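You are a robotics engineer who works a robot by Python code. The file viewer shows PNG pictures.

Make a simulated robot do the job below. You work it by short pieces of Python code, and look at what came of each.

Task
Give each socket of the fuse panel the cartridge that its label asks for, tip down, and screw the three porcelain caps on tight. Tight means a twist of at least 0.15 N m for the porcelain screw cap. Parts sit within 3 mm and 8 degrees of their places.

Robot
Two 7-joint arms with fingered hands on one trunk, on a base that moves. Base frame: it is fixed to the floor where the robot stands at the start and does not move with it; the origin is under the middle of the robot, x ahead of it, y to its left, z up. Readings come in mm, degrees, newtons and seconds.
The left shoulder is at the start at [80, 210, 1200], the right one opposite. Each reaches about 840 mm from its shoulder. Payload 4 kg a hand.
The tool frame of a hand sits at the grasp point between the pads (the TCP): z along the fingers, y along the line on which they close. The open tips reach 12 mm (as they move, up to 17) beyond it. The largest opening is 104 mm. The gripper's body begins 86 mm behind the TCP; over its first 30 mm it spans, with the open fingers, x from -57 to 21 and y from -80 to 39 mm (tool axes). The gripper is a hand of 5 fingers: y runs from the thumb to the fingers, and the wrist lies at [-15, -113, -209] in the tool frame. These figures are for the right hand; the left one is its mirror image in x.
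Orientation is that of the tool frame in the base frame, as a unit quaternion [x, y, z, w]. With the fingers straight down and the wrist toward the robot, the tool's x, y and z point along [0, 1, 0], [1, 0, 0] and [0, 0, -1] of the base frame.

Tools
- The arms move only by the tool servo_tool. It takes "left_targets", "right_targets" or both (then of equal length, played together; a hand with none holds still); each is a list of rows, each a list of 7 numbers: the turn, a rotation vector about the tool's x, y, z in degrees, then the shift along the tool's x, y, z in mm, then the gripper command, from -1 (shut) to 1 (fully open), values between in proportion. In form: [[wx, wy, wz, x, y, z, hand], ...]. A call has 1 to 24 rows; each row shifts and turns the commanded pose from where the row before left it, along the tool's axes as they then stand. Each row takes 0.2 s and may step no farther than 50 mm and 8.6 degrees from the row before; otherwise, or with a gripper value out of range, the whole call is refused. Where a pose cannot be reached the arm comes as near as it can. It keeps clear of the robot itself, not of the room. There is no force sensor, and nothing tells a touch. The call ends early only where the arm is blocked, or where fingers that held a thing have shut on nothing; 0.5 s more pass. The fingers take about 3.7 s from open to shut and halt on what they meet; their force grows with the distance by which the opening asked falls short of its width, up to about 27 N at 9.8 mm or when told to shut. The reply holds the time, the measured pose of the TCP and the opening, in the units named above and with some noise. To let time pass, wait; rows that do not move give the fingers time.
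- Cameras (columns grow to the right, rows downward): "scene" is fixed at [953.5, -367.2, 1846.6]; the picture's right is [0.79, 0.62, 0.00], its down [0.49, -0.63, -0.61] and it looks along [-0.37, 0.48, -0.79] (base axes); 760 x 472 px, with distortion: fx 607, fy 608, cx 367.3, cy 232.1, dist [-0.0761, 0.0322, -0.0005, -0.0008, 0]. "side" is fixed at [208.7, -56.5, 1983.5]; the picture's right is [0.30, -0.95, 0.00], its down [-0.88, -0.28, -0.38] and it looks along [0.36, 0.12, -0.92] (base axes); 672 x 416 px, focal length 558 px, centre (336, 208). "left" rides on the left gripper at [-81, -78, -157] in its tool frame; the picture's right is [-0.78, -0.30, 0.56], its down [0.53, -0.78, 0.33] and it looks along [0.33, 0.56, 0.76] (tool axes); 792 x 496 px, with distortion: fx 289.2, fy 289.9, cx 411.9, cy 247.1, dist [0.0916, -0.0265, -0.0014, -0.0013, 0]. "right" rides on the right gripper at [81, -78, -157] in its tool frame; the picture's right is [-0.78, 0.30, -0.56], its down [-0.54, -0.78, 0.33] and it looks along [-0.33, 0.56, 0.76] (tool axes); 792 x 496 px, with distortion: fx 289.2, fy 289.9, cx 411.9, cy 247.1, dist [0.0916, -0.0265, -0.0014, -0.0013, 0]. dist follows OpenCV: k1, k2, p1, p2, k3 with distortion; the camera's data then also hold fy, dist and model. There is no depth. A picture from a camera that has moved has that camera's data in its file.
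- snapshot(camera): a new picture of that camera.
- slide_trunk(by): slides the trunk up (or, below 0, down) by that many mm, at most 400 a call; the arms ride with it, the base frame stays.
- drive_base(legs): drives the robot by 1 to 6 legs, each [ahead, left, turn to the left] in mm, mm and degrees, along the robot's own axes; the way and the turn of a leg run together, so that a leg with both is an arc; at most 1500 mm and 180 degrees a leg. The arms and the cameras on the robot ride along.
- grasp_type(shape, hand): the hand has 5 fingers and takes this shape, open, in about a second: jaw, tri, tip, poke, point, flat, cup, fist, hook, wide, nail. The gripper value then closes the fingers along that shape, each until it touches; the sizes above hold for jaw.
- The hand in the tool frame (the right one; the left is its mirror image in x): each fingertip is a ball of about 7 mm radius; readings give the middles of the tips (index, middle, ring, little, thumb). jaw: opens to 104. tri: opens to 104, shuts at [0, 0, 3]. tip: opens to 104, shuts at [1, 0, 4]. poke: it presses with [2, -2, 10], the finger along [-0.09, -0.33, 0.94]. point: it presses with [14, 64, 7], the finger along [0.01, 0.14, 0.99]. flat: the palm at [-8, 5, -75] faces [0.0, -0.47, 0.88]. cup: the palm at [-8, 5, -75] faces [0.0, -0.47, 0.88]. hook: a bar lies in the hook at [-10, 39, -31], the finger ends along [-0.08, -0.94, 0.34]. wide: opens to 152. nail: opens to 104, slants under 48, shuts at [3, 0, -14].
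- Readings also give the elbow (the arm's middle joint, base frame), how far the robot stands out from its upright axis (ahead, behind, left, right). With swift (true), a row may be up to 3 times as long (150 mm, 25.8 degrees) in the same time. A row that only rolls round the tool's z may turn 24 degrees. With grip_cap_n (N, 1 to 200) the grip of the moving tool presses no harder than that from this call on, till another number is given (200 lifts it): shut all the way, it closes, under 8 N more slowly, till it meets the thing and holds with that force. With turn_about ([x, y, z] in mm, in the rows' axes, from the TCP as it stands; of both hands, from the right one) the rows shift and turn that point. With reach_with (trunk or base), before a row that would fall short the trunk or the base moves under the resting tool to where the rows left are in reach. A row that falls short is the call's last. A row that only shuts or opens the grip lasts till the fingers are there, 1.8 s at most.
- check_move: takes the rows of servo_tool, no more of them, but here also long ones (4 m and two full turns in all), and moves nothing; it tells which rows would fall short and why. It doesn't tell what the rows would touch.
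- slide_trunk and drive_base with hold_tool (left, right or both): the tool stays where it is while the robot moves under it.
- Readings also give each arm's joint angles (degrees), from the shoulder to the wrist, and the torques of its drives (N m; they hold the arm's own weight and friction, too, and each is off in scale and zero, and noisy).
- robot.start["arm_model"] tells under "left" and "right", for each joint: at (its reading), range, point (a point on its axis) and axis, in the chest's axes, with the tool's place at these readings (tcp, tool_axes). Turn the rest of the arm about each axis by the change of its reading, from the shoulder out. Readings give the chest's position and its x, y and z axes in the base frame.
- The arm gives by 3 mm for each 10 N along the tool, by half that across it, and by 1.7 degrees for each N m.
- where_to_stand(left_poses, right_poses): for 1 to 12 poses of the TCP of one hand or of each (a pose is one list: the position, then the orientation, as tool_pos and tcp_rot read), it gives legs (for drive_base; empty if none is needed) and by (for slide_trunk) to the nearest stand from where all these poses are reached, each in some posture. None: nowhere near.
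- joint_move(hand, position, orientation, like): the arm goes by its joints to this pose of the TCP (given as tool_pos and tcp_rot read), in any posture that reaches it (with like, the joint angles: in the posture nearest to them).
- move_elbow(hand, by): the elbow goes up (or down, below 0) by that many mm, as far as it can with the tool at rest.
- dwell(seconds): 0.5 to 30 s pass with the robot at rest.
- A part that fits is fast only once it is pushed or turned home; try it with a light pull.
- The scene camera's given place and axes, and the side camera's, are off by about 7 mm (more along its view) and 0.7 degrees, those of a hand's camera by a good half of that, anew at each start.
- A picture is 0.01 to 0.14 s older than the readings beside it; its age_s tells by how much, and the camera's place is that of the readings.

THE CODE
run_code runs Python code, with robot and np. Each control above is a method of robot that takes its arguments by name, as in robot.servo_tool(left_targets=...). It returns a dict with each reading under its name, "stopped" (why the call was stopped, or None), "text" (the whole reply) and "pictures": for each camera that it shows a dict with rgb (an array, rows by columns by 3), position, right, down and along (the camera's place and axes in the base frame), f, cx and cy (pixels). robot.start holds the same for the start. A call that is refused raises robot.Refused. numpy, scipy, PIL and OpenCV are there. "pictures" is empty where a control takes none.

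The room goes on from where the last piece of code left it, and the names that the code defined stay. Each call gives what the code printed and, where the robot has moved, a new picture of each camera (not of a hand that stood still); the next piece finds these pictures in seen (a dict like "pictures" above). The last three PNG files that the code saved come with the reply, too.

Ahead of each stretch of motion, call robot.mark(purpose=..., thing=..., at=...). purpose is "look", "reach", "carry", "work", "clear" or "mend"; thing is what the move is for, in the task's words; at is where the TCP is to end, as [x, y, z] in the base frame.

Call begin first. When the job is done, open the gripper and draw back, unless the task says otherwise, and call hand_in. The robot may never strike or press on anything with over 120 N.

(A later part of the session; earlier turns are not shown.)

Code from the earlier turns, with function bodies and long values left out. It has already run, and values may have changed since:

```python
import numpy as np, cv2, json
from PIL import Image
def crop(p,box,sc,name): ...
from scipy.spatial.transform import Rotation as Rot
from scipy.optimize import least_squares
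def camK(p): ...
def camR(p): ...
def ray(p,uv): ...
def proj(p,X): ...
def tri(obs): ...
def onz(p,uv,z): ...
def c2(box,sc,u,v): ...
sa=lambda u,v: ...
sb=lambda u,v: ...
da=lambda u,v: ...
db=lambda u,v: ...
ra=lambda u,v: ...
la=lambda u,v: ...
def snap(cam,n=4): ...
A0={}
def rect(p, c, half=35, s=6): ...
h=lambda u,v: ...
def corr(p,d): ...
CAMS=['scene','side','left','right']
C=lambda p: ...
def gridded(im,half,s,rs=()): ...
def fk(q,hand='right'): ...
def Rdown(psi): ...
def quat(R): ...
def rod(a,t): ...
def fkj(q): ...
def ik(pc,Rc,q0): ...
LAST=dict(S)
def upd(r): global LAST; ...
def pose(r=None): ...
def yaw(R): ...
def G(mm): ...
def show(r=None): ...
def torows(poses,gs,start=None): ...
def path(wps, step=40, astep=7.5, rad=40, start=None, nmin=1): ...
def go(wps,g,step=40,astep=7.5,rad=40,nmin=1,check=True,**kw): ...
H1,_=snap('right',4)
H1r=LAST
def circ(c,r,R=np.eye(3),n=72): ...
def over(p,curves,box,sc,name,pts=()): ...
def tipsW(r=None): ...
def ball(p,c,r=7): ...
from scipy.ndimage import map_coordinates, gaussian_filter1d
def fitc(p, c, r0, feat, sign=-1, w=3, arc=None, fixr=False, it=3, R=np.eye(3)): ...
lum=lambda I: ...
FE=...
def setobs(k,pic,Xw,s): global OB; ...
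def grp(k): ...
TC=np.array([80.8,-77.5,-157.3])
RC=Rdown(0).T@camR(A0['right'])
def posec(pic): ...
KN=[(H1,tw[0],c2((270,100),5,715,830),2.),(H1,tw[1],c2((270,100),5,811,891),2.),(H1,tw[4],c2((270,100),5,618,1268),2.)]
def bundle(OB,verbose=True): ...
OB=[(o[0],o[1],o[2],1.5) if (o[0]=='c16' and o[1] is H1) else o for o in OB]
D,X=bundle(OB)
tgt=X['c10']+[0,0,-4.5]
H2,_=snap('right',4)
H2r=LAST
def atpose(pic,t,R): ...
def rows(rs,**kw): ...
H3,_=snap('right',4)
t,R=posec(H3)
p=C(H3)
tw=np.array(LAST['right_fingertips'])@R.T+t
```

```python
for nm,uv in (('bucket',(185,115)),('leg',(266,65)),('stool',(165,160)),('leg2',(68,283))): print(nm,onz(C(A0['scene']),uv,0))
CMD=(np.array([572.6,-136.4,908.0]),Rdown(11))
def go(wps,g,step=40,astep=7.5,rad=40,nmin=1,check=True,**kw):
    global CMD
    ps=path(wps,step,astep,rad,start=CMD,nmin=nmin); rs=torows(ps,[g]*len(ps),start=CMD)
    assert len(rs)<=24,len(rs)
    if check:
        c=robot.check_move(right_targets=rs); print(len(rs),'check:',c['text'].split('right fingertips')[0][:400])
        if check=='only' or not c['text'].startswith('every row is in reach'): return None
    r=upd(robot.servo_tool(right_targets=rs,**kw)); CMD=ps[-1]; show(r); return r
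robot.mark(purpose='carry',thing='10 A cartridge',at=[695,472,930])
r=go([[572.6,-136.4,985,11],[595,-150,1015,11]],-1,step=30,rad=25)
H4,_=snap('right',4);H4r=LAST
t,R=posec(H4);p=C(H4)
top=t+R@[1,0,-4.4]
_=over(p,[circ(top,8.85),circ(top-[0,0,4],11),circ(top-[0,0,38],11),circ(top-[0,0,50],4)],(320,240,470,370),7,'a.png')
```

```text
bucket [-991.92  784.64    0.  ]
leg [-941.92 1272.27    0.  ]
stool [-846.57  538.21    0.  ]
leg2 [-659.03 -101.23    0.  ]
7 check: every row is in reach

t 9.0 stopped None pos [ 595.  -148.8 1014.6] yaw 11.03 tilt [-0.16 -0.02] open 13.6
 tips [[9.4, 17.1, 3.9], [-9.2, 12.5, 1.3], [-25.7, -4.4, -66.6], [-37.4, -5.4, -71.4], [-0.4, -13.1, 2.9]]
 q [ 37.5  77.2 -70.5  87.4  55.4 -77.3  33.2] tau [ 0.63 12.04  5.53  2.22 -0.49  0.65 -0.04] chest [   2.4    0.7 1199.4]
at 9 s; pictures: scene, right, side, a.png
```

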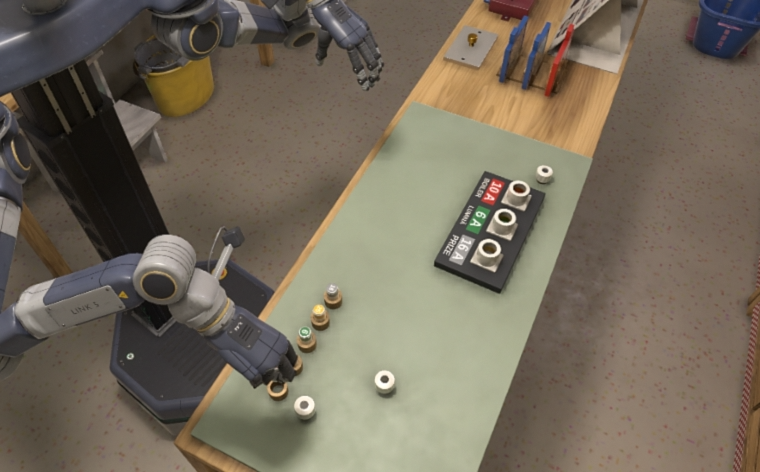

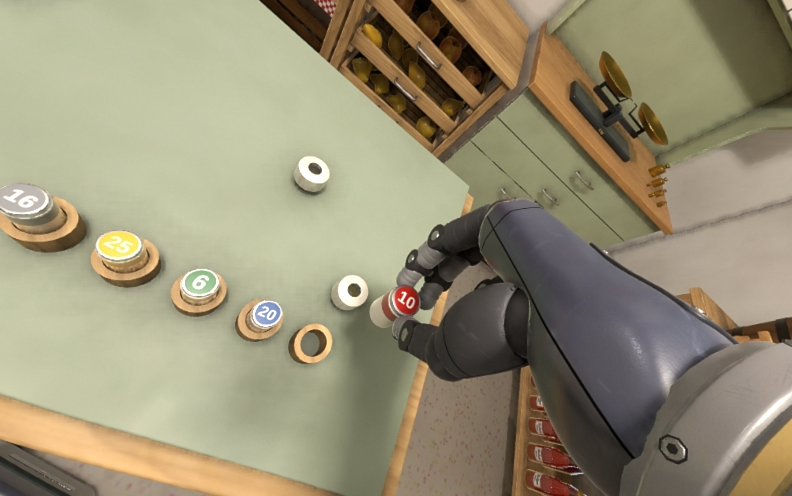

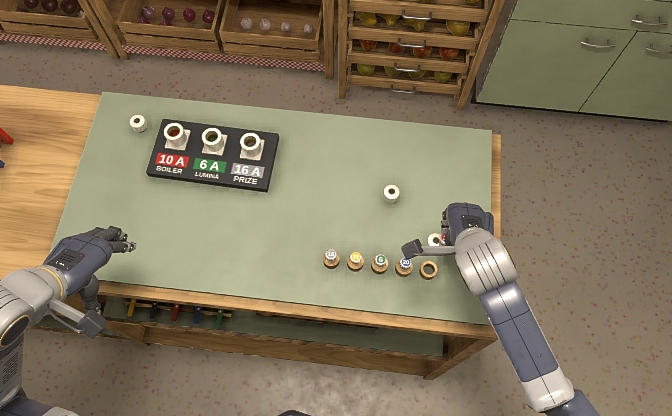

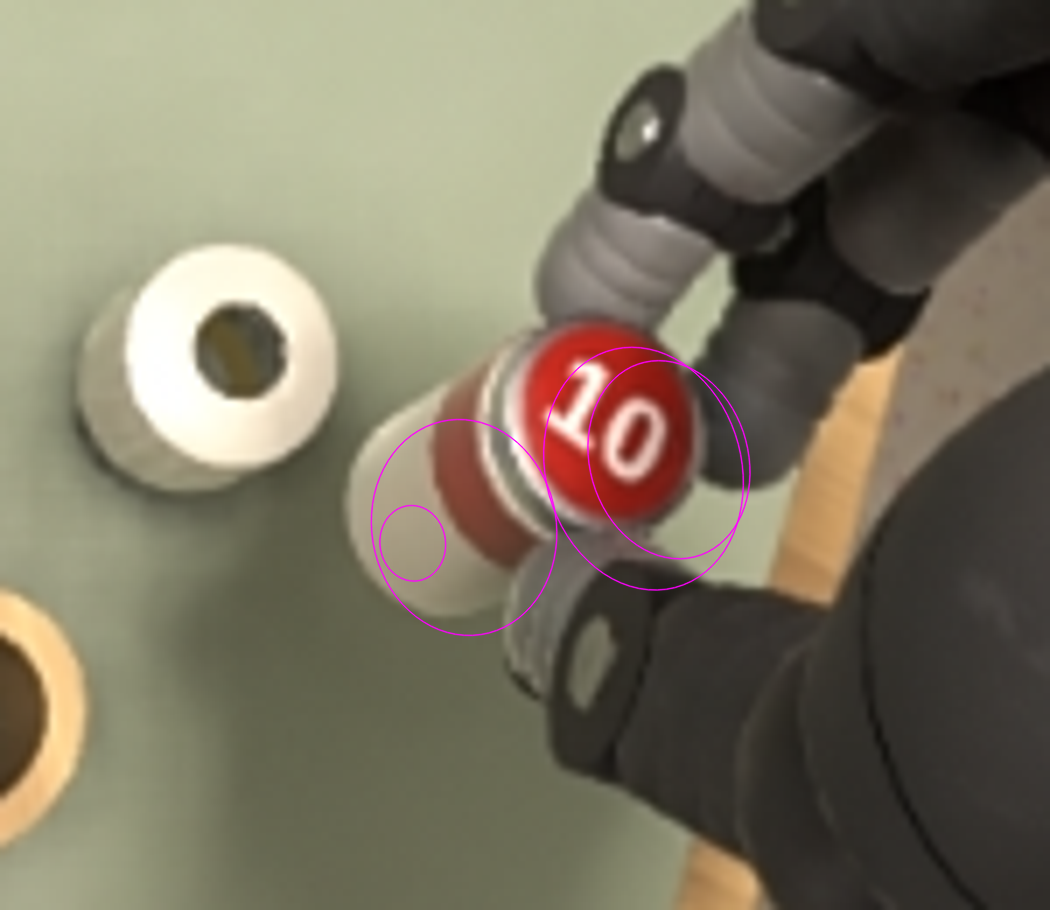

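```python
def toolcam(pic):
    # the picture in a frame riding on the tool: = base frame with TCP at 0, yaw 0  (X=tool y, Y=tool x, Z=-tool z)
    return C(atpose(pic,np.zeros(3),Rdown(0)))
def frame(tx,ty):
    return Rot.from_rotvec(np.radians([-ty,tx,0])).as_matrix()  # axis leans tx toward +X, ty toward +Y
def ringres(p,uvs,top,Rm,d,r):
    out=[]
    for uv in uvs:
        o,v=ray(p,uv); o=Rm.T@(o-top);v=Rm.T@v; x=o+v*(-d-o[2])/v[2]; out.append(np.linalg.norm(x[:2])-r)
    return np.array(out)
def sideres(p,uvs,top,Rm,r):
    out=[]
    for uv in uvs:
        o,v=ray(p,uv); n=np.cross(v,Rm[:,2]);n/=np.linalg.norm(n); out.append(abs((o-top)@n)-r)
    return np.array(out)
def edgesearch(p,Xs,Ns,w=2.,feat=None,sign=-1):
    a=proj(p,Xs);b=proj(p,Xs+.1*Ns);n=b-a;n/=np.linalg.norm(n,axis=1)[:,None]
    s=np.arange(-w,w+.01,.1);uv=a[:,None]+n[:,None]*s[None,:,None]
    I=p['rgb'].astype(float); ch=[feat(I)] if feat else [I[...,i] for i in range(3)]
    g=np.array([gaussian_filter1d(map_coordinates(F,[uv[...,1],uv[...,0]],order=3),2,axis=1,order=1,mode='nearest') for F in ch])
    g=sign*g[0] if feat else np.linalg.norm(g,axis=0)
    j=g.argmax(1);ok=(j>1)&(j<len(s)-2)&(g.max(1)>.4)
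    return uv[np.arange(len(j)),j][ok]
def ringpts(p,top,Rm,d,r,arcs,**kw):
    a=np.radians(np.concatenate([np.arange(x,y,8) for x,y in arcs]));N=np.stack([np.cos(a),np.sin(a),0*a],1)@Rm.T
    return edgesearch(p,top-d*Rm[:,2]+r*N,N,**kw)
p=toolcam(H2); c,r_,_,_=fitc(p,[-2.6,3.2,3.3],8.85,FE['c10'],w=3)
E=ringpts(p,c,np.eye(3),14,11,[(70,200)],w=4,feat=FE['c10'])
s=least_squares(lambda x:ringres(p,E,c,np.eye(3),x[0],x[1]),[14,11]);print(c,r_,'band',s.x,np.abs(s.fun).mean())
s=least_squares(lambda x:ringres(p,E,c,np.eye(3),x[0],11),[14]);DB=s.x[0];print(DB)
i1=over(p,[circ(c,8.85),circ(c-[0,0,DB],11)],(360,270,450,350),8,None)
def fitcart(pic,k,top0,til0=(0,0),band=((70,185),),bot=((50,215),),L=None,L0=38):
    p=toolcam(pic); x=np.r_[top0,til0,L0]
    for it in range(4):
        top=x[:3];Rm=frame(*x[3:5]);w=4 if it==0 else 2
        E1=ringpts(p,top,Rm,0,8.85,[(0,360)],w=w,feat=FE[k]);E2=ringpts(p,top,Rm,DB,11,band,w=w,feat=FE[k]);E3=ringpts(p,top,Rm,x[5],11,bot,w=w)
        f=lambda x:np.r_[ringres(p,E1,x[:3],frame(*x[3:5]),0,8.85),ringres(p,E2,x[:3],frame(*x[3:5]),DB,11),ringres(p,E3,x[:3],frame(*x[3:5]),x[5],11),(x[2]-top0[2])*.5,(x[5]-(L or L0))*(5 if L else .01)]
        s=least_squares(f,x,loss='soft_l1',f_scale=.2);x=s.x
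    top=x[:3];Rm=frame(*x[3:5])
    print('top',top,'tilt',x[3:5],'L',x[5],'res',np.median(np.abs(s.fun)),len(E1),len(E2),len(E3),'body end',top-x[5]*Rm[:,2])
    return top,Rm,over(p,[circ(top,8.85,Rm),circ(top-DB*Rm[:,2],11,Rm),circ(top-x[5]*Rm[:,2],11,Rm)],(360,270,450,350),8,None)
top0=onz(toolcam(H4),c2((320,240),7,610,420),4)
top,Rm,i2=fitcart(H4,'c10',top0,(0,8))
_=fitcart(H4,'c10',top0,(0,8),L=38)
Image.fromarray(np.hstack([i1,i2])).save('a.png')
sc,_=snap('scene',4);crop(sc,(230,330,340,430),8,'b.png')
```

```text
[-2.75  3.29  3.3 ] 8.83274317504322 band [17.02  9.87] 0.2256992600538915
14.608456713696526
top [1.33 6.76 1.71] tilt [0.59 5.22] L 36.31010597850563 res 0.0713588993214298 45 15 21 body end [  0.96   3.46 -34.45]
top [1.39 6.7  1.48] tilt [-0.38  5.93] L 37.99154625257061 res 0.08018206403731476 45 15 21 body end [  1.64   2.77 -36.31]
at 9 s; pictures: a.png, b.png
```

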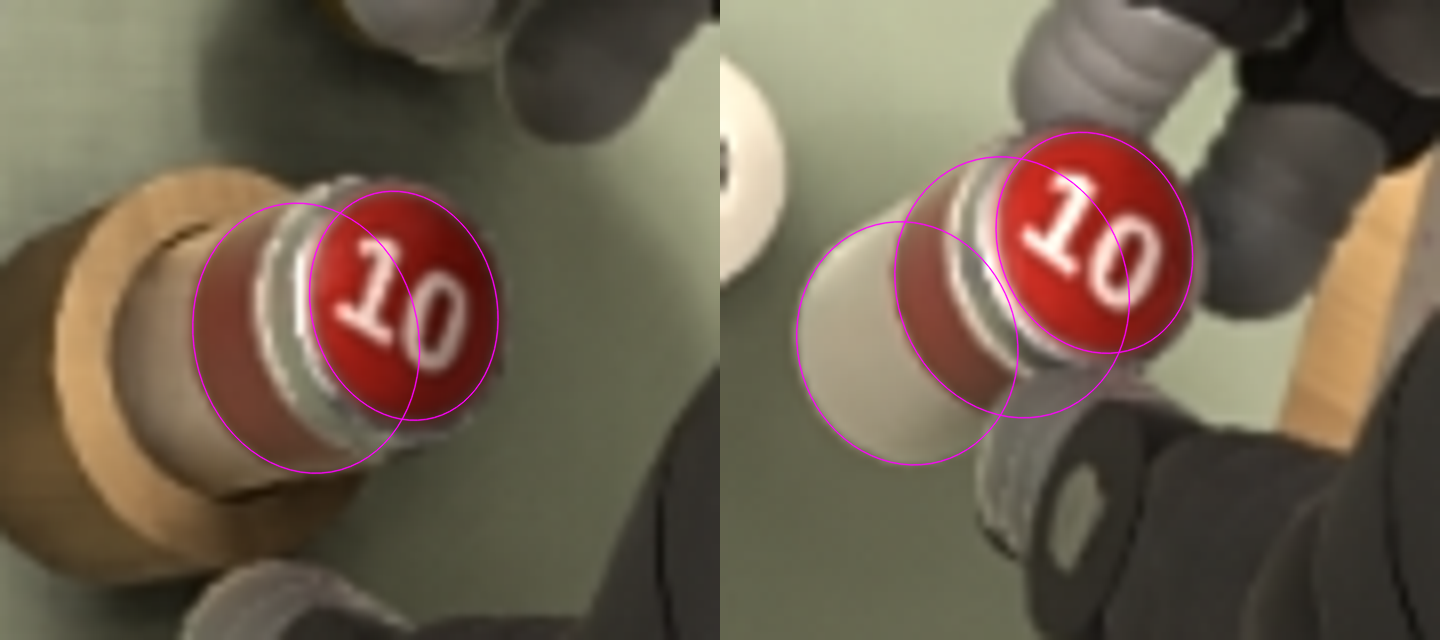

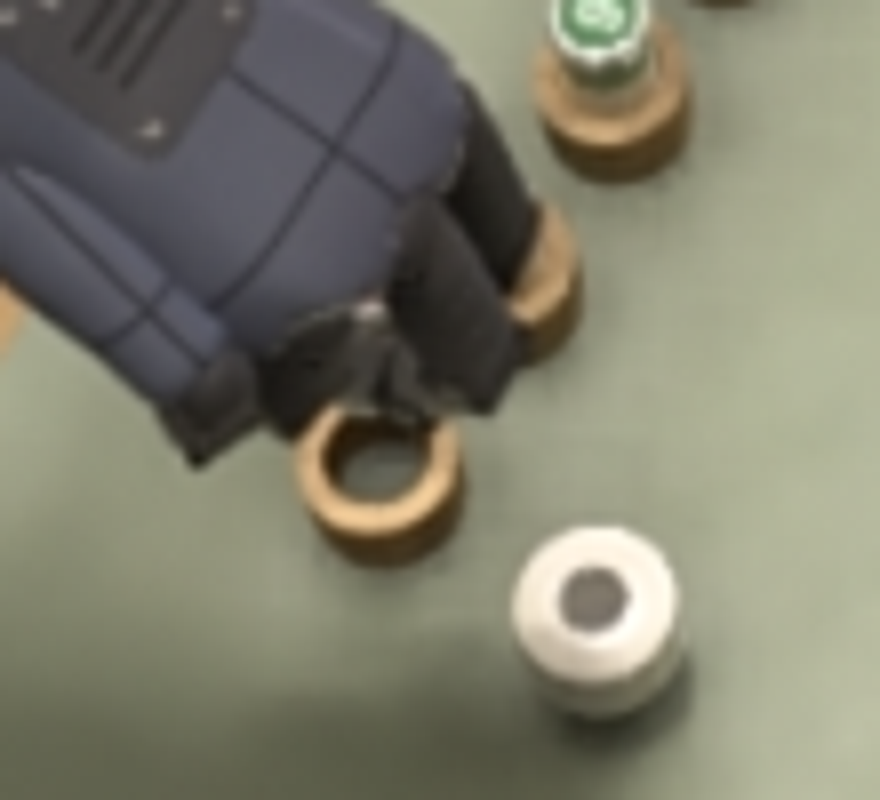

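```python
ims=[]
for pic in (H2,H3):
  p=C(pic)
  for k,arc in (('c25',(170,290)),('c6',(120,240)),('c20',(90,200))):
    c,r_,_,_=fitc(p,X[k],8.85,FE[k],w=3)
    E=ringpts(p,c,np.eye(3),15,10.7,[arc],w=4,feat=FE[k])
    s=least_squares(lambda x:ringres(p,E,c,np.eye(3),x[0],x[1]),[14,11]);print(k,c,round(r_,2),'band',s.x,np.abs(s.fun).mean())
    if pic is H3:
        u,v=proj(p,c-[0,0,20])[0].astype(int)
        ims.append(np.vstack([over(p,[],(u-50,v-55,u+50,v+55),5,None),over(p,[circ(c,8.85),circ(c-[0,0,15],11)],(u-50,v-55,u+50,v+55),5,None)]))
Image.fromarray(np.hstack(ims)).save('a.png')
lf,_=snap('left',4)
```

```text
c25 [544.38   8.77 912.14] 8.91 band [12.83 12.06] 0.2501145392922599
c6 [553.66 -40.08 912.14] 8.81 band [14.06 11.14] 0.22830761471553865
c20 [563.06 -88.84 912.14] 8.84 band [15.73 10.76] 0.08389405940763517
c25 [543.93   9.26 912.14] 8.91 band [10.6  13.06] 0.35188803879374164
c6 [553.16 -39.42 912.14] 8.77 band [13.68 11.31] 0.21595428972131772
c20 [562.49 -88.   912.14] 8.81 band [15.39 10.77] 0.11834234518063827
at 9 s; pictures: a.png
```

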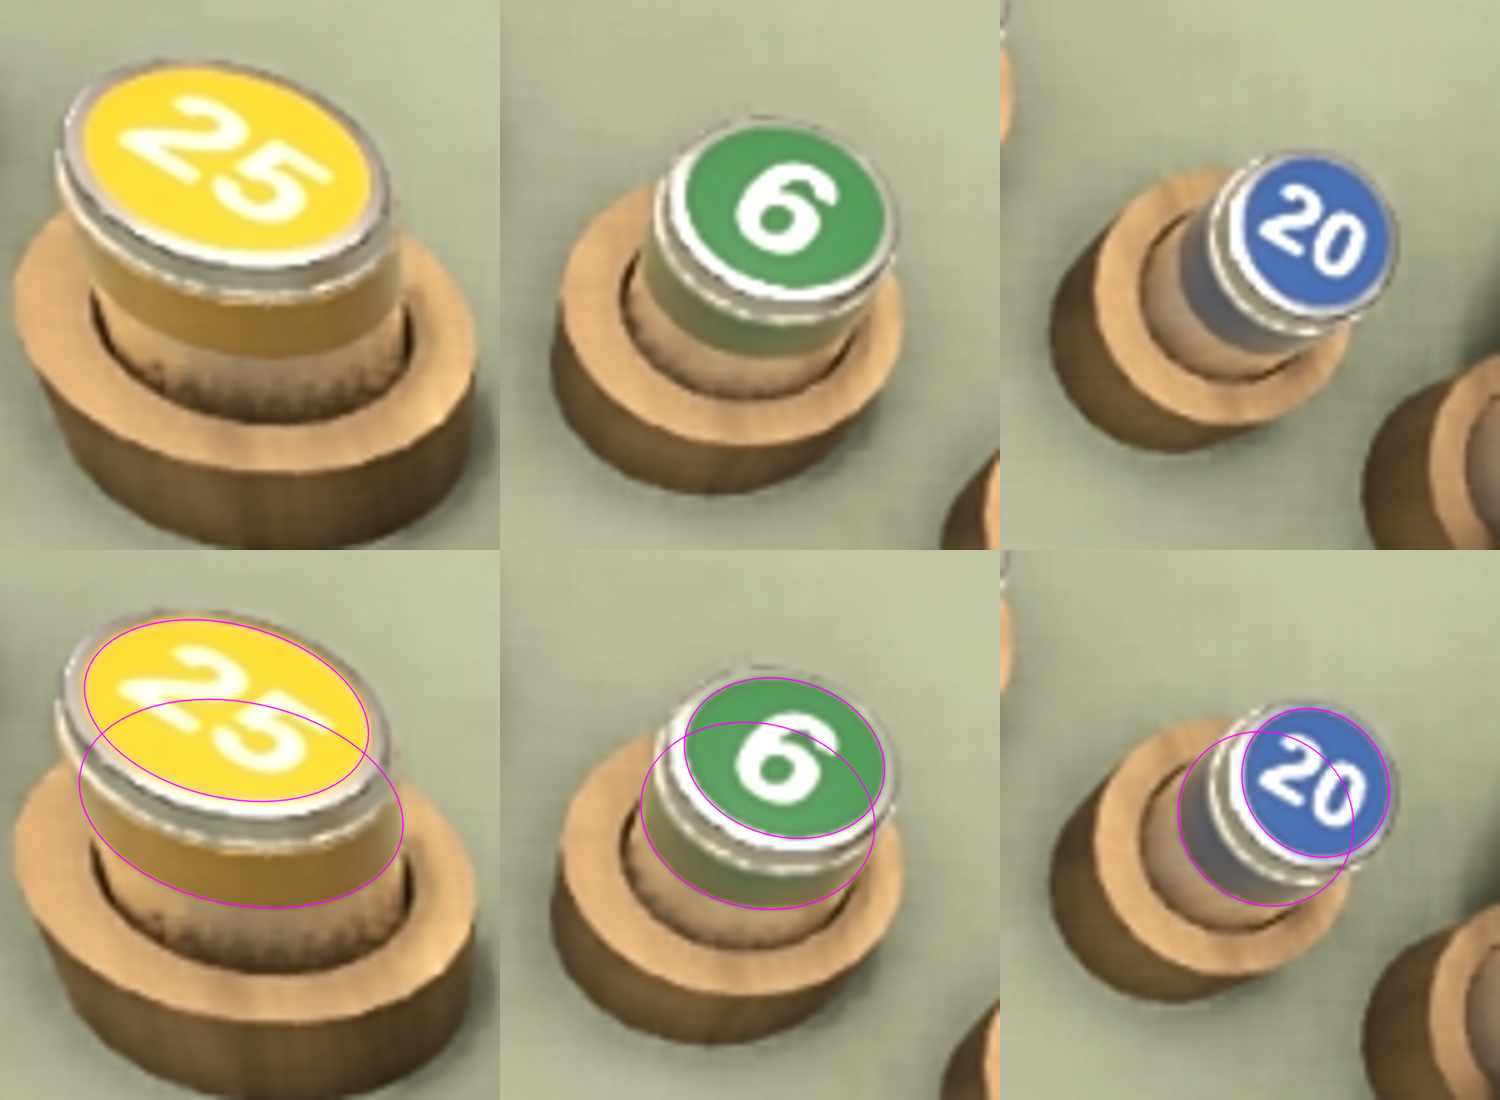

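```python
DB=14.8
r=upd(robot.dwell(seconds=1.5));show()
H5,_=snap('right',4)
_,_,i1=fitcart(H4,'c10',top,(0,5))
top,Rm,i2=fitcart(H5,'c10',top,(0,5))
Image.fromarray(np.hstack([i1,i2])).save('a.png')
print(proj(C(lf),[595,-145,990]))
```

```text
t 10.5 stopped None pos [ 594.9 -148.9 1014.2] yaw 11.03 tilt [-0.16 -0.02] open 14.2
 tips [[9.4, 17.1, 3.9], [-9.0, 8.8, 1.3], [-25.7, -4.4, -66.6], [-37.4, -5.4, -71.4], [0.2, -13.0, 1.4]]
 q [ 37.5  77.2 -70.6  87.4  55.3 -77.2  33.3] tau [ 0.02 13.19  5.3   2.2  -0.38  0.69 -0.04] chest [   2.4    0.7 1199.4]
top [1.49 6.59 1.37] tilt [0.41 5.34] L 36.733726917075835 res 0.07355154697376243 45 15 21 body end [  1.23   3.17 -35.2 ]
top [1.59 6.72 1.36] tilt [0.61 6.29] L 36.57318067578913 res 0.07433384080422378 45 15 21 body end [  1.2    2.72 -34.99]
[[ 773.71 -143.08]]
at 11 s; pictures: scene, side, a.png
```

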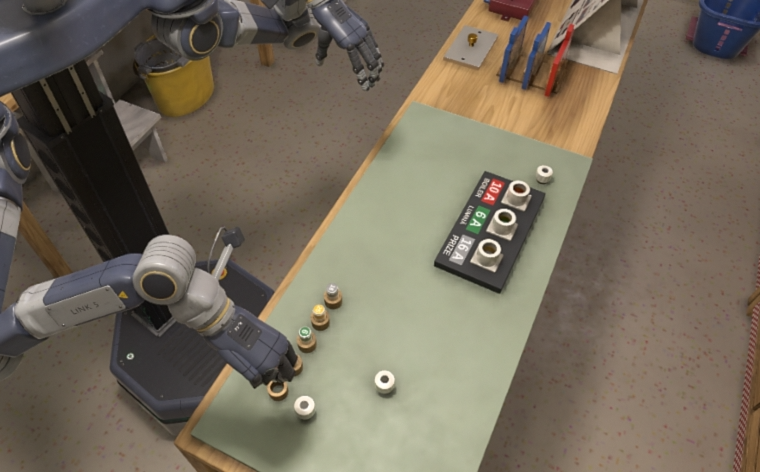

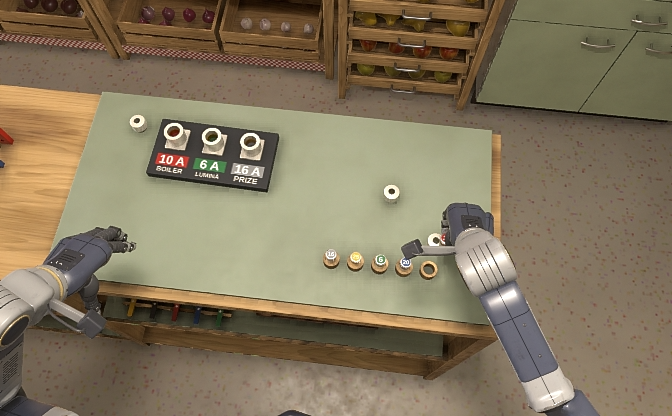

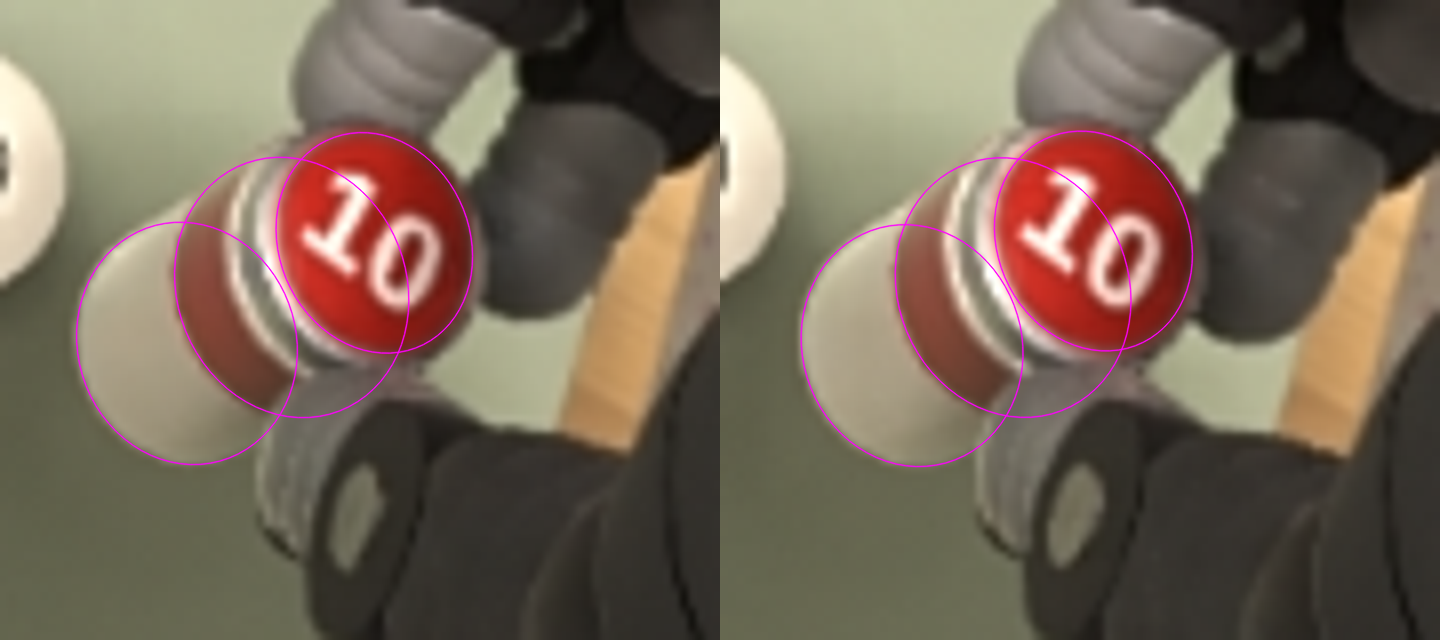

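```python
robot.mark(purpose='carry',thing='10 A cartridge',at=[695,472,930])
b0=LAST['robot x, y, heading'];print(b0)
r=upd(robot.drive_base(legs=[[103,352,28]]));show();print(r['robot x, y, heading'],r['stands out'],r['left_tool_pos'])
H6,_=snap('right',4);H6r=LAST
top,Rm,i2=fitcart(H6,'c10',top,(0,6))
Image.fromarray(i2).save('a.png')
```

```text
[-0.6, -0.1, -0.1]
t 13.3 stopped None pos [ 608.3  513.7 1014.2] yaw 39.59 tilt [-0.2  -0.16] open 14.6
 tips [[8.6, 17.5, 4.3], [-9.0, 8.8, 1.3], [-25.7, -4.4, -66.6], [-37.4, -5.4, -71.4], [0.7, -13.1, 1.8]]
 q [ 37.4  77.2 -70.6  87.3  55.3 -77.2  33.2] tau [ 0.47 13.08  5.31  2.24 -0.39  0.62  0.02] chest [  15.3  364.2 1200.1]
[15.5, 359.7, 28.1] [650.0, 270.0, 547.0, 476.0] [132.7, 838.1, 1110.0]
top [1.55 6.69 1.24] tilt [1.15 6.22] L 36.23614877050415 res 0.0672176144569967 45 15 21 body end [  0.83   2.76 -34.78]
at 13 s; pictures: scene, right, left, side, a.png
```

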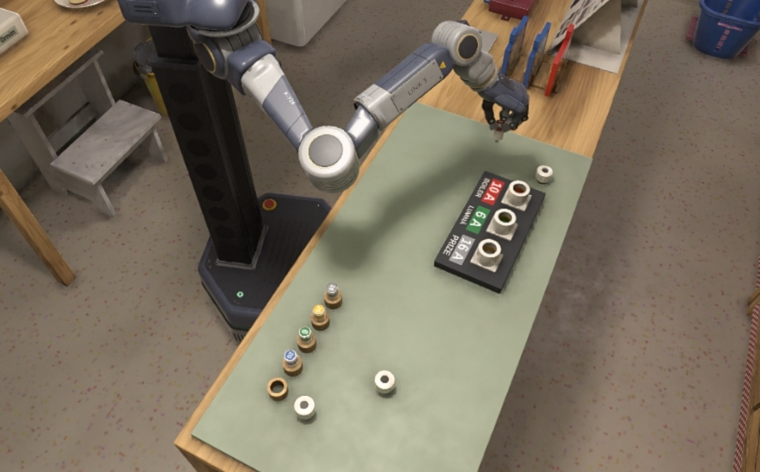

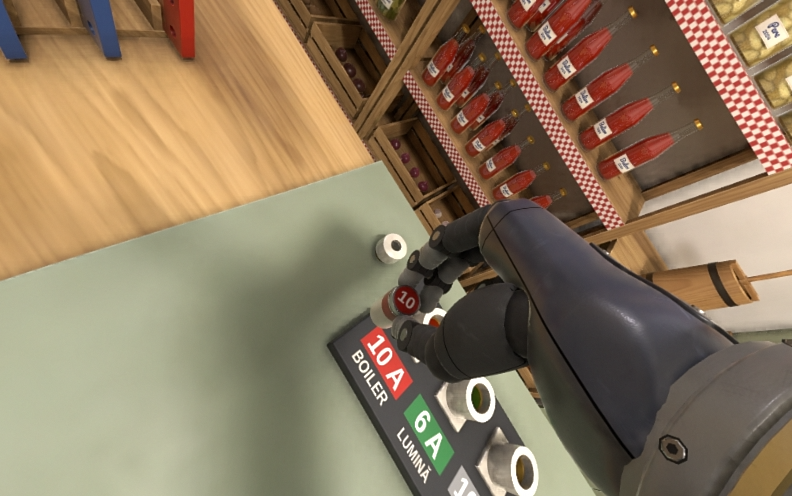

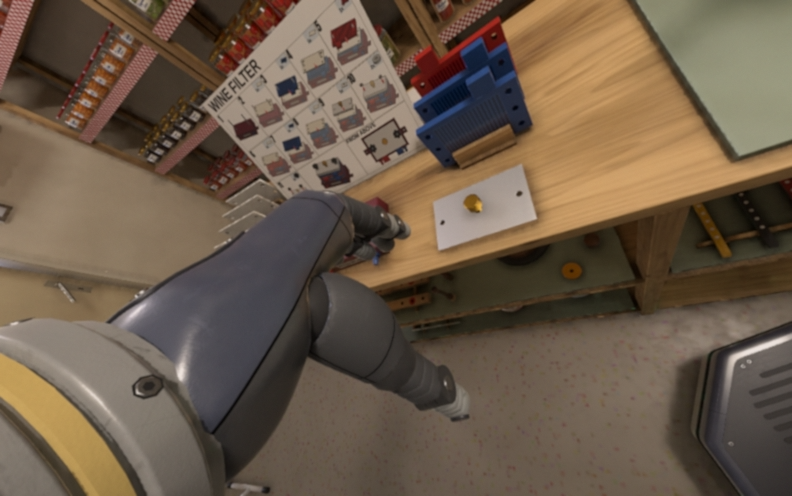

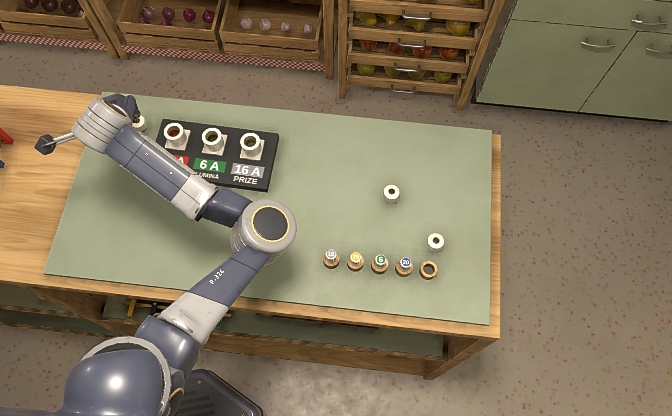

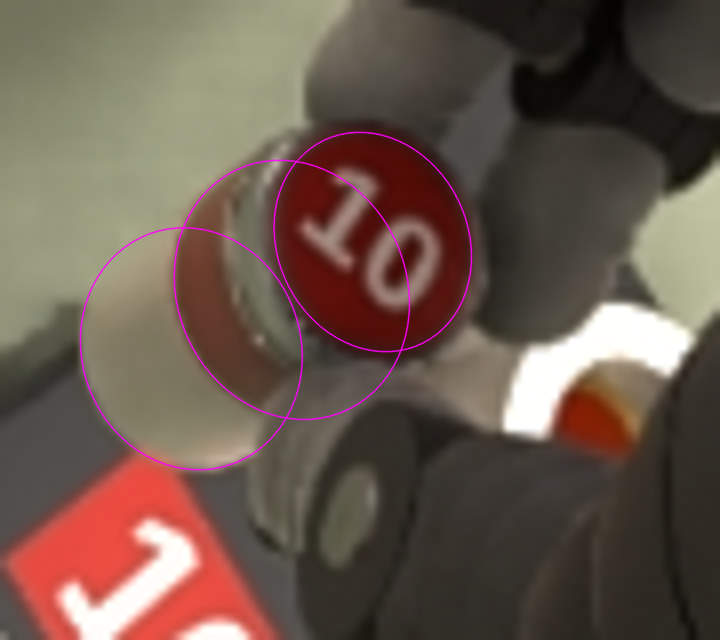

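```python
p=C(H6)
for k in ['s6','s16']:
    print(k,fitc(p,X[k],13.5,lum,1,w=4),X[k])
print('wL',fitc(p,X['wL'],7,lum,1,w=4),X['wL'])
t,R=posec(H6);print(t,yaw(R))
def held(t,R,top,Rm):
    Q=R@Rdown(0).T; return t+Q@top,Q@Rm
tw,Rw=held(t,R,top,Rm)
sc,_=snap('scene',6)
cs=[circ(tw,10.3,Rw),circ(tw-36.5*Rw[:,2],11,Rw),circ(tw-50*Rw[:,2],4,Rw)]
a=over(C(sc),[],(470,100,530,155),12,None);b=over(C(sc),cs,(470,100,530,155),12,None)
Image.fromarray(np.hstack([a,b])).save('a.png')
_=over(p,[circ(X[k],r_) for k in ['s6','s10','s16'] for r_ in (13.5,22)]+[circ(X['wL'],7)],(320,220,560,496),4,'b.png')
```

```text
s6 (array([706.28, 389.67, 920.69]), np.float64(13.66334066471746), np.float64(0.09621641183454877), 72) [709.11 387.66 920.69]
s16 (array([719.14, 306.61, 920.69]), np.float64(13.573952228441602), np.float64(0.09856729643991713), 72) [722.89 303.62 920.69]
wL (array([706.41, 576.07, 894.27]), np.float64(7.07218495047614), np.float64(0.09775280458096702), 72) [708.   575.55 894.27]
[ 606.92  514.99 1014.4 ] 39.50506454548836
at 13 s; pictures: a.png, b.png
```

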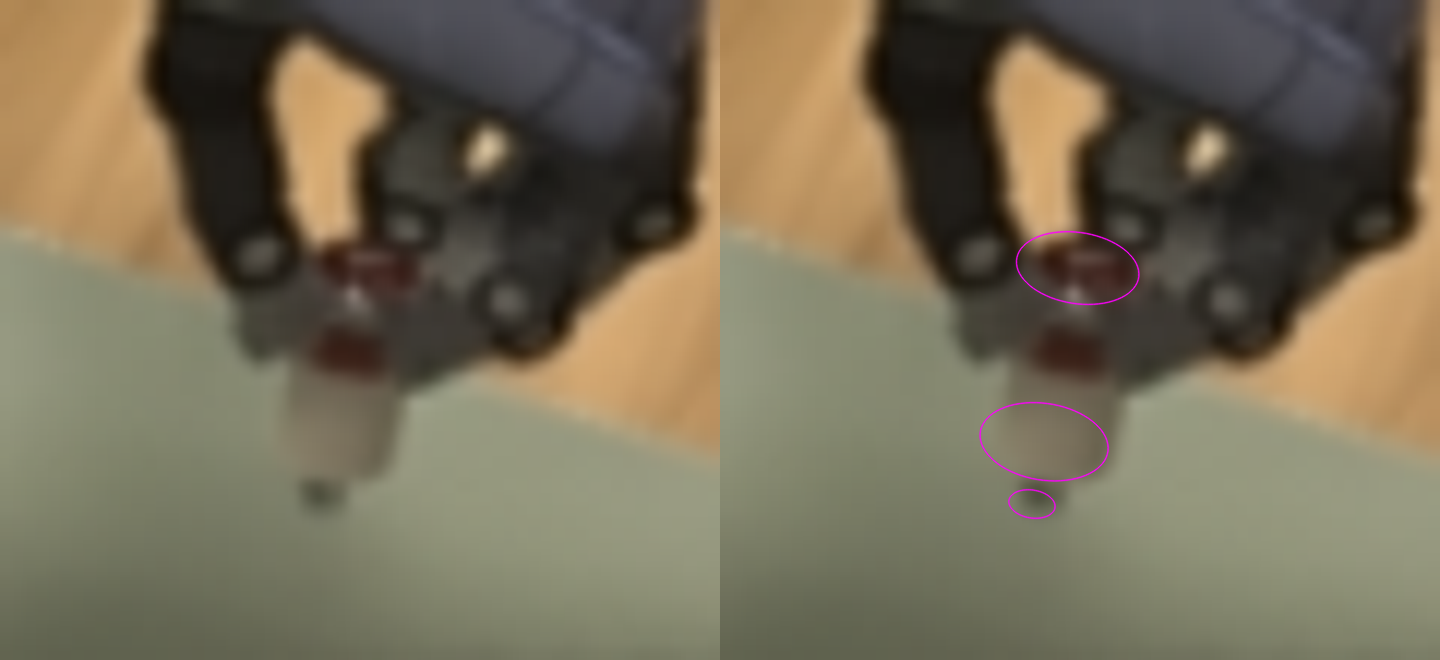

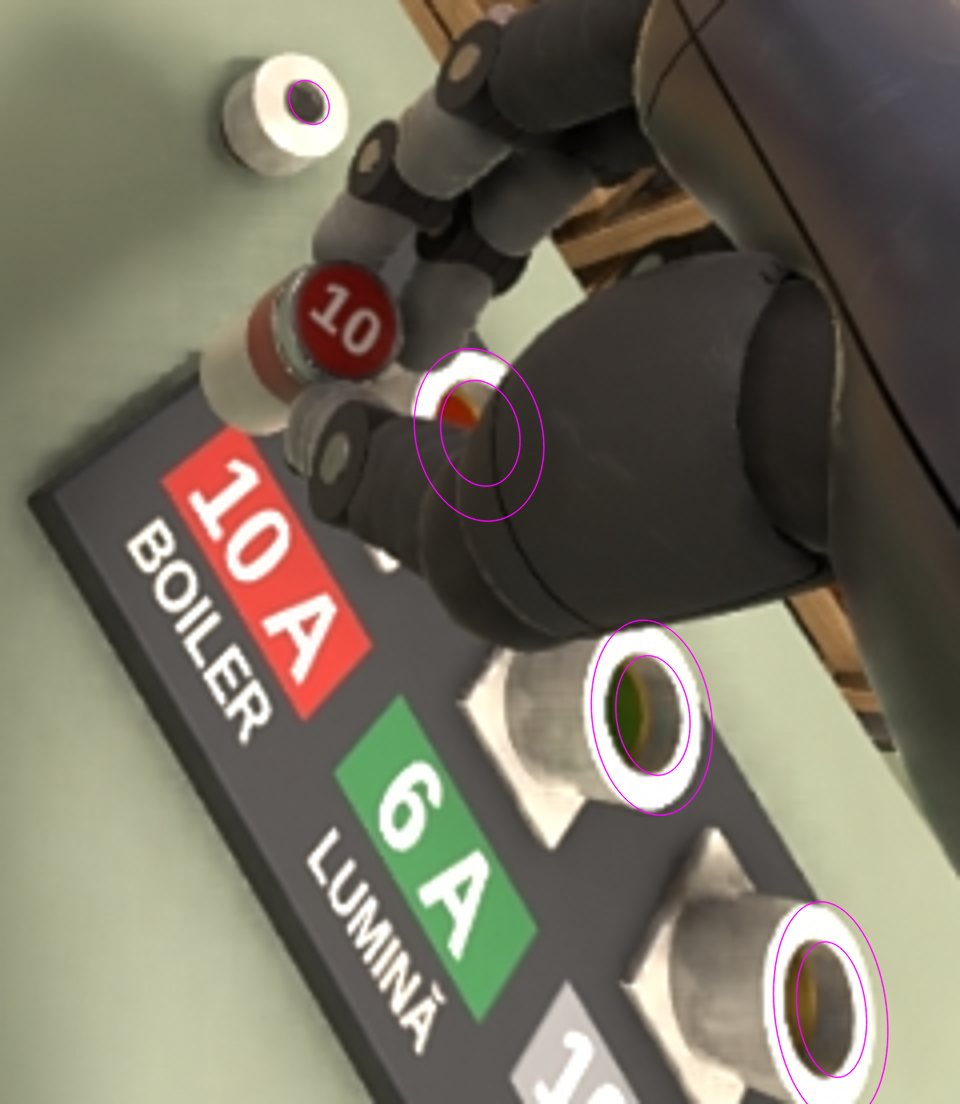

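```python
def feat_of(k):
    if k[0]=='s': return 13.5,lum,1
    if k[0]=='w': return 7.1,lum,1
    return 8.85,FE[k],-1
def addobs(pic,ks,s=.3,w=4):
    for k in ks:
        r0,f,sg=feat_of(k); c,r_,e,n=fitc(C(pic),X[k],r0,f,sg,w=w)
        ok=abs(r_-r0)<.6 and e<.25 and n>45
        if not ok: print('skip',k,c,r_,e,n)
        else: setobs(k,pic,c,s)
addobs(H2,['c10','c20','c6','c25','wM']);addobs(H3,['c20','c6','c25','wM']);addobs(H4,['c20','c6','c25','wM','wR']);addobs(H6,['s6','s16','wL'])
for cam in ('scene','side','left'): addobs(A0[cam],['s10','s6','s16'],.2)
OB.append(('mFL',H6,np.array([381,160.5]),1.));OB.append(('mFR',H4,np.array([468.5,186]),1.))
OB=[(o[0],o[1],o[2],.6) if (o[0][0]=='c' and o[1]['cam']!='right') else o for o in OB]
PN={}
def nud(p,d):
    q=dict(p);t,R=posec(p);Q=Rot.from_rotvec(np.radians(d[3:])).as_matrix();return atpose(p,t+d[:3],Q@R)
def bundle(OB,verbose=True):
    names=sorted({o[0] for o in OB}); gs=sorted({grp(k) for k in names})
    X0={k:X[k] if k in X else tri([(o[1],o[2]) for o in OB if o[0]==k])[0] for k in names}
    pics=[]
    for o in OB:
        if not any(o[1] is p for p in pics): pics.append(o[1])
    hp=[id(p) for p in pics if p['cam']=='right']; n0=24+2*len(names)+len(gs)
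    x0=np.r_[np.concatenate([D[c] for c in CAMS]),np.concatenate([X0[k][:2] for k in names]),[np.mean([X0[k][2] for k in names if grp(k)==g]) for g in gs],np.concatenate([PN.get(i,np.zeros(6)) for i in hp])]
    by=[(p,[o for o in OB if o[1] is p]) for p in pics]
    def un(x):
        D={c:x[6*i:6*i+6] for i,c in enumerate(CAMS)}
        Z=dict(zip(gs,x[24+2*len(names):n0]))
        return D,{k:np.r_[x[24+2*i:26+2*i],Z[grp(k)]] for i,k in enumerate(names)},dict(zip(hp,x[n0:].reshape(-1,6)))
    def f(x):
        D,X,N=un(x); r=[]
        for p,os in by:
            q=nud(p,N[id(p)]) if id(p) in N else p
            r.append(((proj(corr(q,D[p['cam']]),[X[o[0]] for o in os])-[o[2] for o in os])/np.array([o[3] for o in os])[:,None]).ravel())
        for p,Xw,uv,s in KN: r.append((proj(corr(p,D[p['cam']]),Xw)[0]-uv)/s)
        for c in CAMS: r.append(D[c]/(np.array([4,4,7,.45,.45,.45])*(1 if c in('scene','side') else .6)))
        for d in N.values(): r.append(d/[.9,.9,.9,.12,.12,.12])
        return np.concatenate(r)
    s=least_squares(f,x0,loss='soft_l1',f_scale=2,max_nfev=15); D_,X_,N=un(s.x); PN.update(N)
    sd=np.sqrt(np.diag(np.linalg.inv(s.jac.T@s.jac))); Ds,Xs,_=un(sd)
    if verbose:
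        print('cost',s.cost,len(s.fun),len(x0),'max',np.abs(s.fun).max())
        print(D_['right'],Ds['right']); print(np.array(list(N.values()))[-6:])
        for k in names:
            if k[0] in 'csw' and k[:3]!='cap': print(k,X_[k],Xs[k])
    return D_,X_
D,X=bundle(OB)
top,Rm,i2=fitcart(H6,'c10',top,(0,6),L=36.5)
```

```text
cost 17.36432190295496 232 110 max 2.1095263267276514
[-1.89 -3.37  3.2   0.03 -0.08 -0.01] [0.87 0.95 2.42 0.14 0.15 0.1 ]
[[ 0.4  -0.05 -0.06  0.04  0.   -0.04]
 [-0.63 -0.17 -0.86 -0.04  0.03  0.02]
 [ 0.09  0.55  0.08  0.01 -0.   -0.01]
 [ 0.27 -0.23  0.62  0.01 -0.02 -0.03]
 [ 0.13 -0.17  0.28 -0.01 -0.04  0.01]
 [-0.2  -0.07 -0.21 -0.03  0.02  0.03]]
c10 [ 573.7  -137.88  910.3 ] [1.48 1.2  2.32]
c16 [535.74  58.46 910.3 ] [1.52 1.11 2.32]
c20 [564.14 -88.8  910.3 ] [1.47 1.14 2.32]
c25 [545.02   9.45 910.3 ] [1.46 1.09 2.32]
c6 [554.53 -39.67 910.3 ] [1.46 1.1  2.32]
s10 [695.08 472.04 918.37] [1.95 1.22 2.33]
s16 [722.53 303.72 918.37] [1.86 1.1  2.33]
s6 [708.71 387.96 918.37] [1.89 1.1  2.33]
wL [707.6  575.76 891.58] [2.07 1.27 2.35]
wM [713.28 -19.89 891.58] [1.74 1.17 2.35]
wR [ 634.13 -136.44  891.58] [1.57 1.22 2.35]
top [1.85 6.35 0.92] tilt [1.2  6.54] L 36.49739047021581 res 0.06879369105847566 45 15 21 body end [  1.09   2.19 -35.33]
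at 13 s; pictures: none, as the robot has not moved
```

```python
CMD=(np.array([607.4,514.4,1014.4]),Rdown(39.55))
def Rz(a): return Rot.from_euler('z',a,degrees=True).as_matrix()
def go(wps,g,step=40,astep=7.5,rad=40,nmin=1,check=True,Rend=None,lean=(0,1),extra=0,**kw):
    global CMD
    L0=Rot.from_matrix(Rdown(yaw(CMD[1])).T@CMD[1]).as_rotvec()
    wps=[list(w) for w in wps]
    if Rend is None: L1=np.zeros(3)
    else:
        wps[-1][3]=yaw(Rend); L1=Rot.from_matrix(Rdown(yaw(Rend)).T@Rend).as_rotvec()
    ps=path(wps,step,astep,rad,start=CMD,nmin=nmin); n=len(ps)
    fr=np.clip(((np.arange(n)+1)/n-lean[0])/(lean[1]-lean[0]),0,1)
    ps=[(p,R@Rot.from_rotvec(L0+(L1-L0)*f).as_matrix()) for (p,R),f in zip(ps,fr)]+[]
    ps+=[ps[-1]]*extra
    gs=[g(i,p) for i,(p,R) in enumerate(ps)] if callable(g) else [g]*len(ps)
    rs=torows(ps,gs,start=CMD)
    assert len(rs)<=24,len(rs)
    if check:
        c=robot.check_move(right_targets=rs); print(len(rs),'check:',c['text'].split('right fingertips')[0][:600].strip())
        if check=='only' or not c['text'].startswith('every row is in reach'): return None
    r=upd(robot.servo_tool(right_targets=rs,**kw)); CMD=ps[-1]; show(r); return r
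def place(top,Rm,topW,psi):
    Q=Rz(psi)@Rm.T; return np.array(topW)-Q@top,Q@Rdown(0)
tp,Rp=place(top,Rm,X['s10']+[0,0,50+14],35);print(tp)
robot.mark(purpose='carry',thing='10 A cartridge',at=(tp-[0,0,48]).tolist())
r=go([[tp[0]-10,tp[1]+5,tp[2]+22,35],[*tp,35]],-1,step=25,Rend=Rp)
H7,_=snap('right',4);H7r=LAST;t,R=posec(H7);print(t)
top,Rm,i2=fitcart(H7,'c10',top,(1,6),L=36.5)
tw,Rw=held(t,R,top,Rm);print('top',tw,'axis',np.degrees(Rw[:2,2]),'end',tw-36.5*Rw[:,2])
sc,_=snap('scene',6)
cs=[circ(tw,10.3,Rw),circ(tw-36.5*Rw[:,2],11,Rw),circ(tw-50*Rw[:,2],4,Rw),circ(X['s10'],13.5)]
b=over(C(sc),cs,(490,145,550,210),12,'b.png')
_=over(C(H7),cs,(320,260,460,370),8,'a.png')
```

```text
[697.14 465.92 980.69]
8 check: every row is in reach
t 16.1 stopped None pos [696.9 465.2 980.9] yaw 34.98 tilt [-3.28  5.83] open 14.5
 tips [[8.8, 16.3, 4.2], [-8.7, 11.2, 2.2], [-25.7, -4.4, -66.6], [-37.4, -5.4, -71.4], [-0.4, -14.7, 2.8]]
 q [ 42.2  72.3 -67.   71.5  60.3 -66.7  18.4] tau [-0.16 14.16  5.27  3.05 -0.08  0.83  0.  ] chest [  15.7  362.9 1198.9]
[697.09 465.31 979.56]
top [0.63 6.05 0.97] tilt [-0.74  4.8 ] L 36.49983787049757 res 0.06961065473446126 45 15 21 body end [  1.1   3.  -35.4]
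top [694.21 470.5  981.24] axis [-0.36 -2.59] end [694.44 472.14 944.78]
at 16 s; pictures: scene, right, side, b.png, a.png
```

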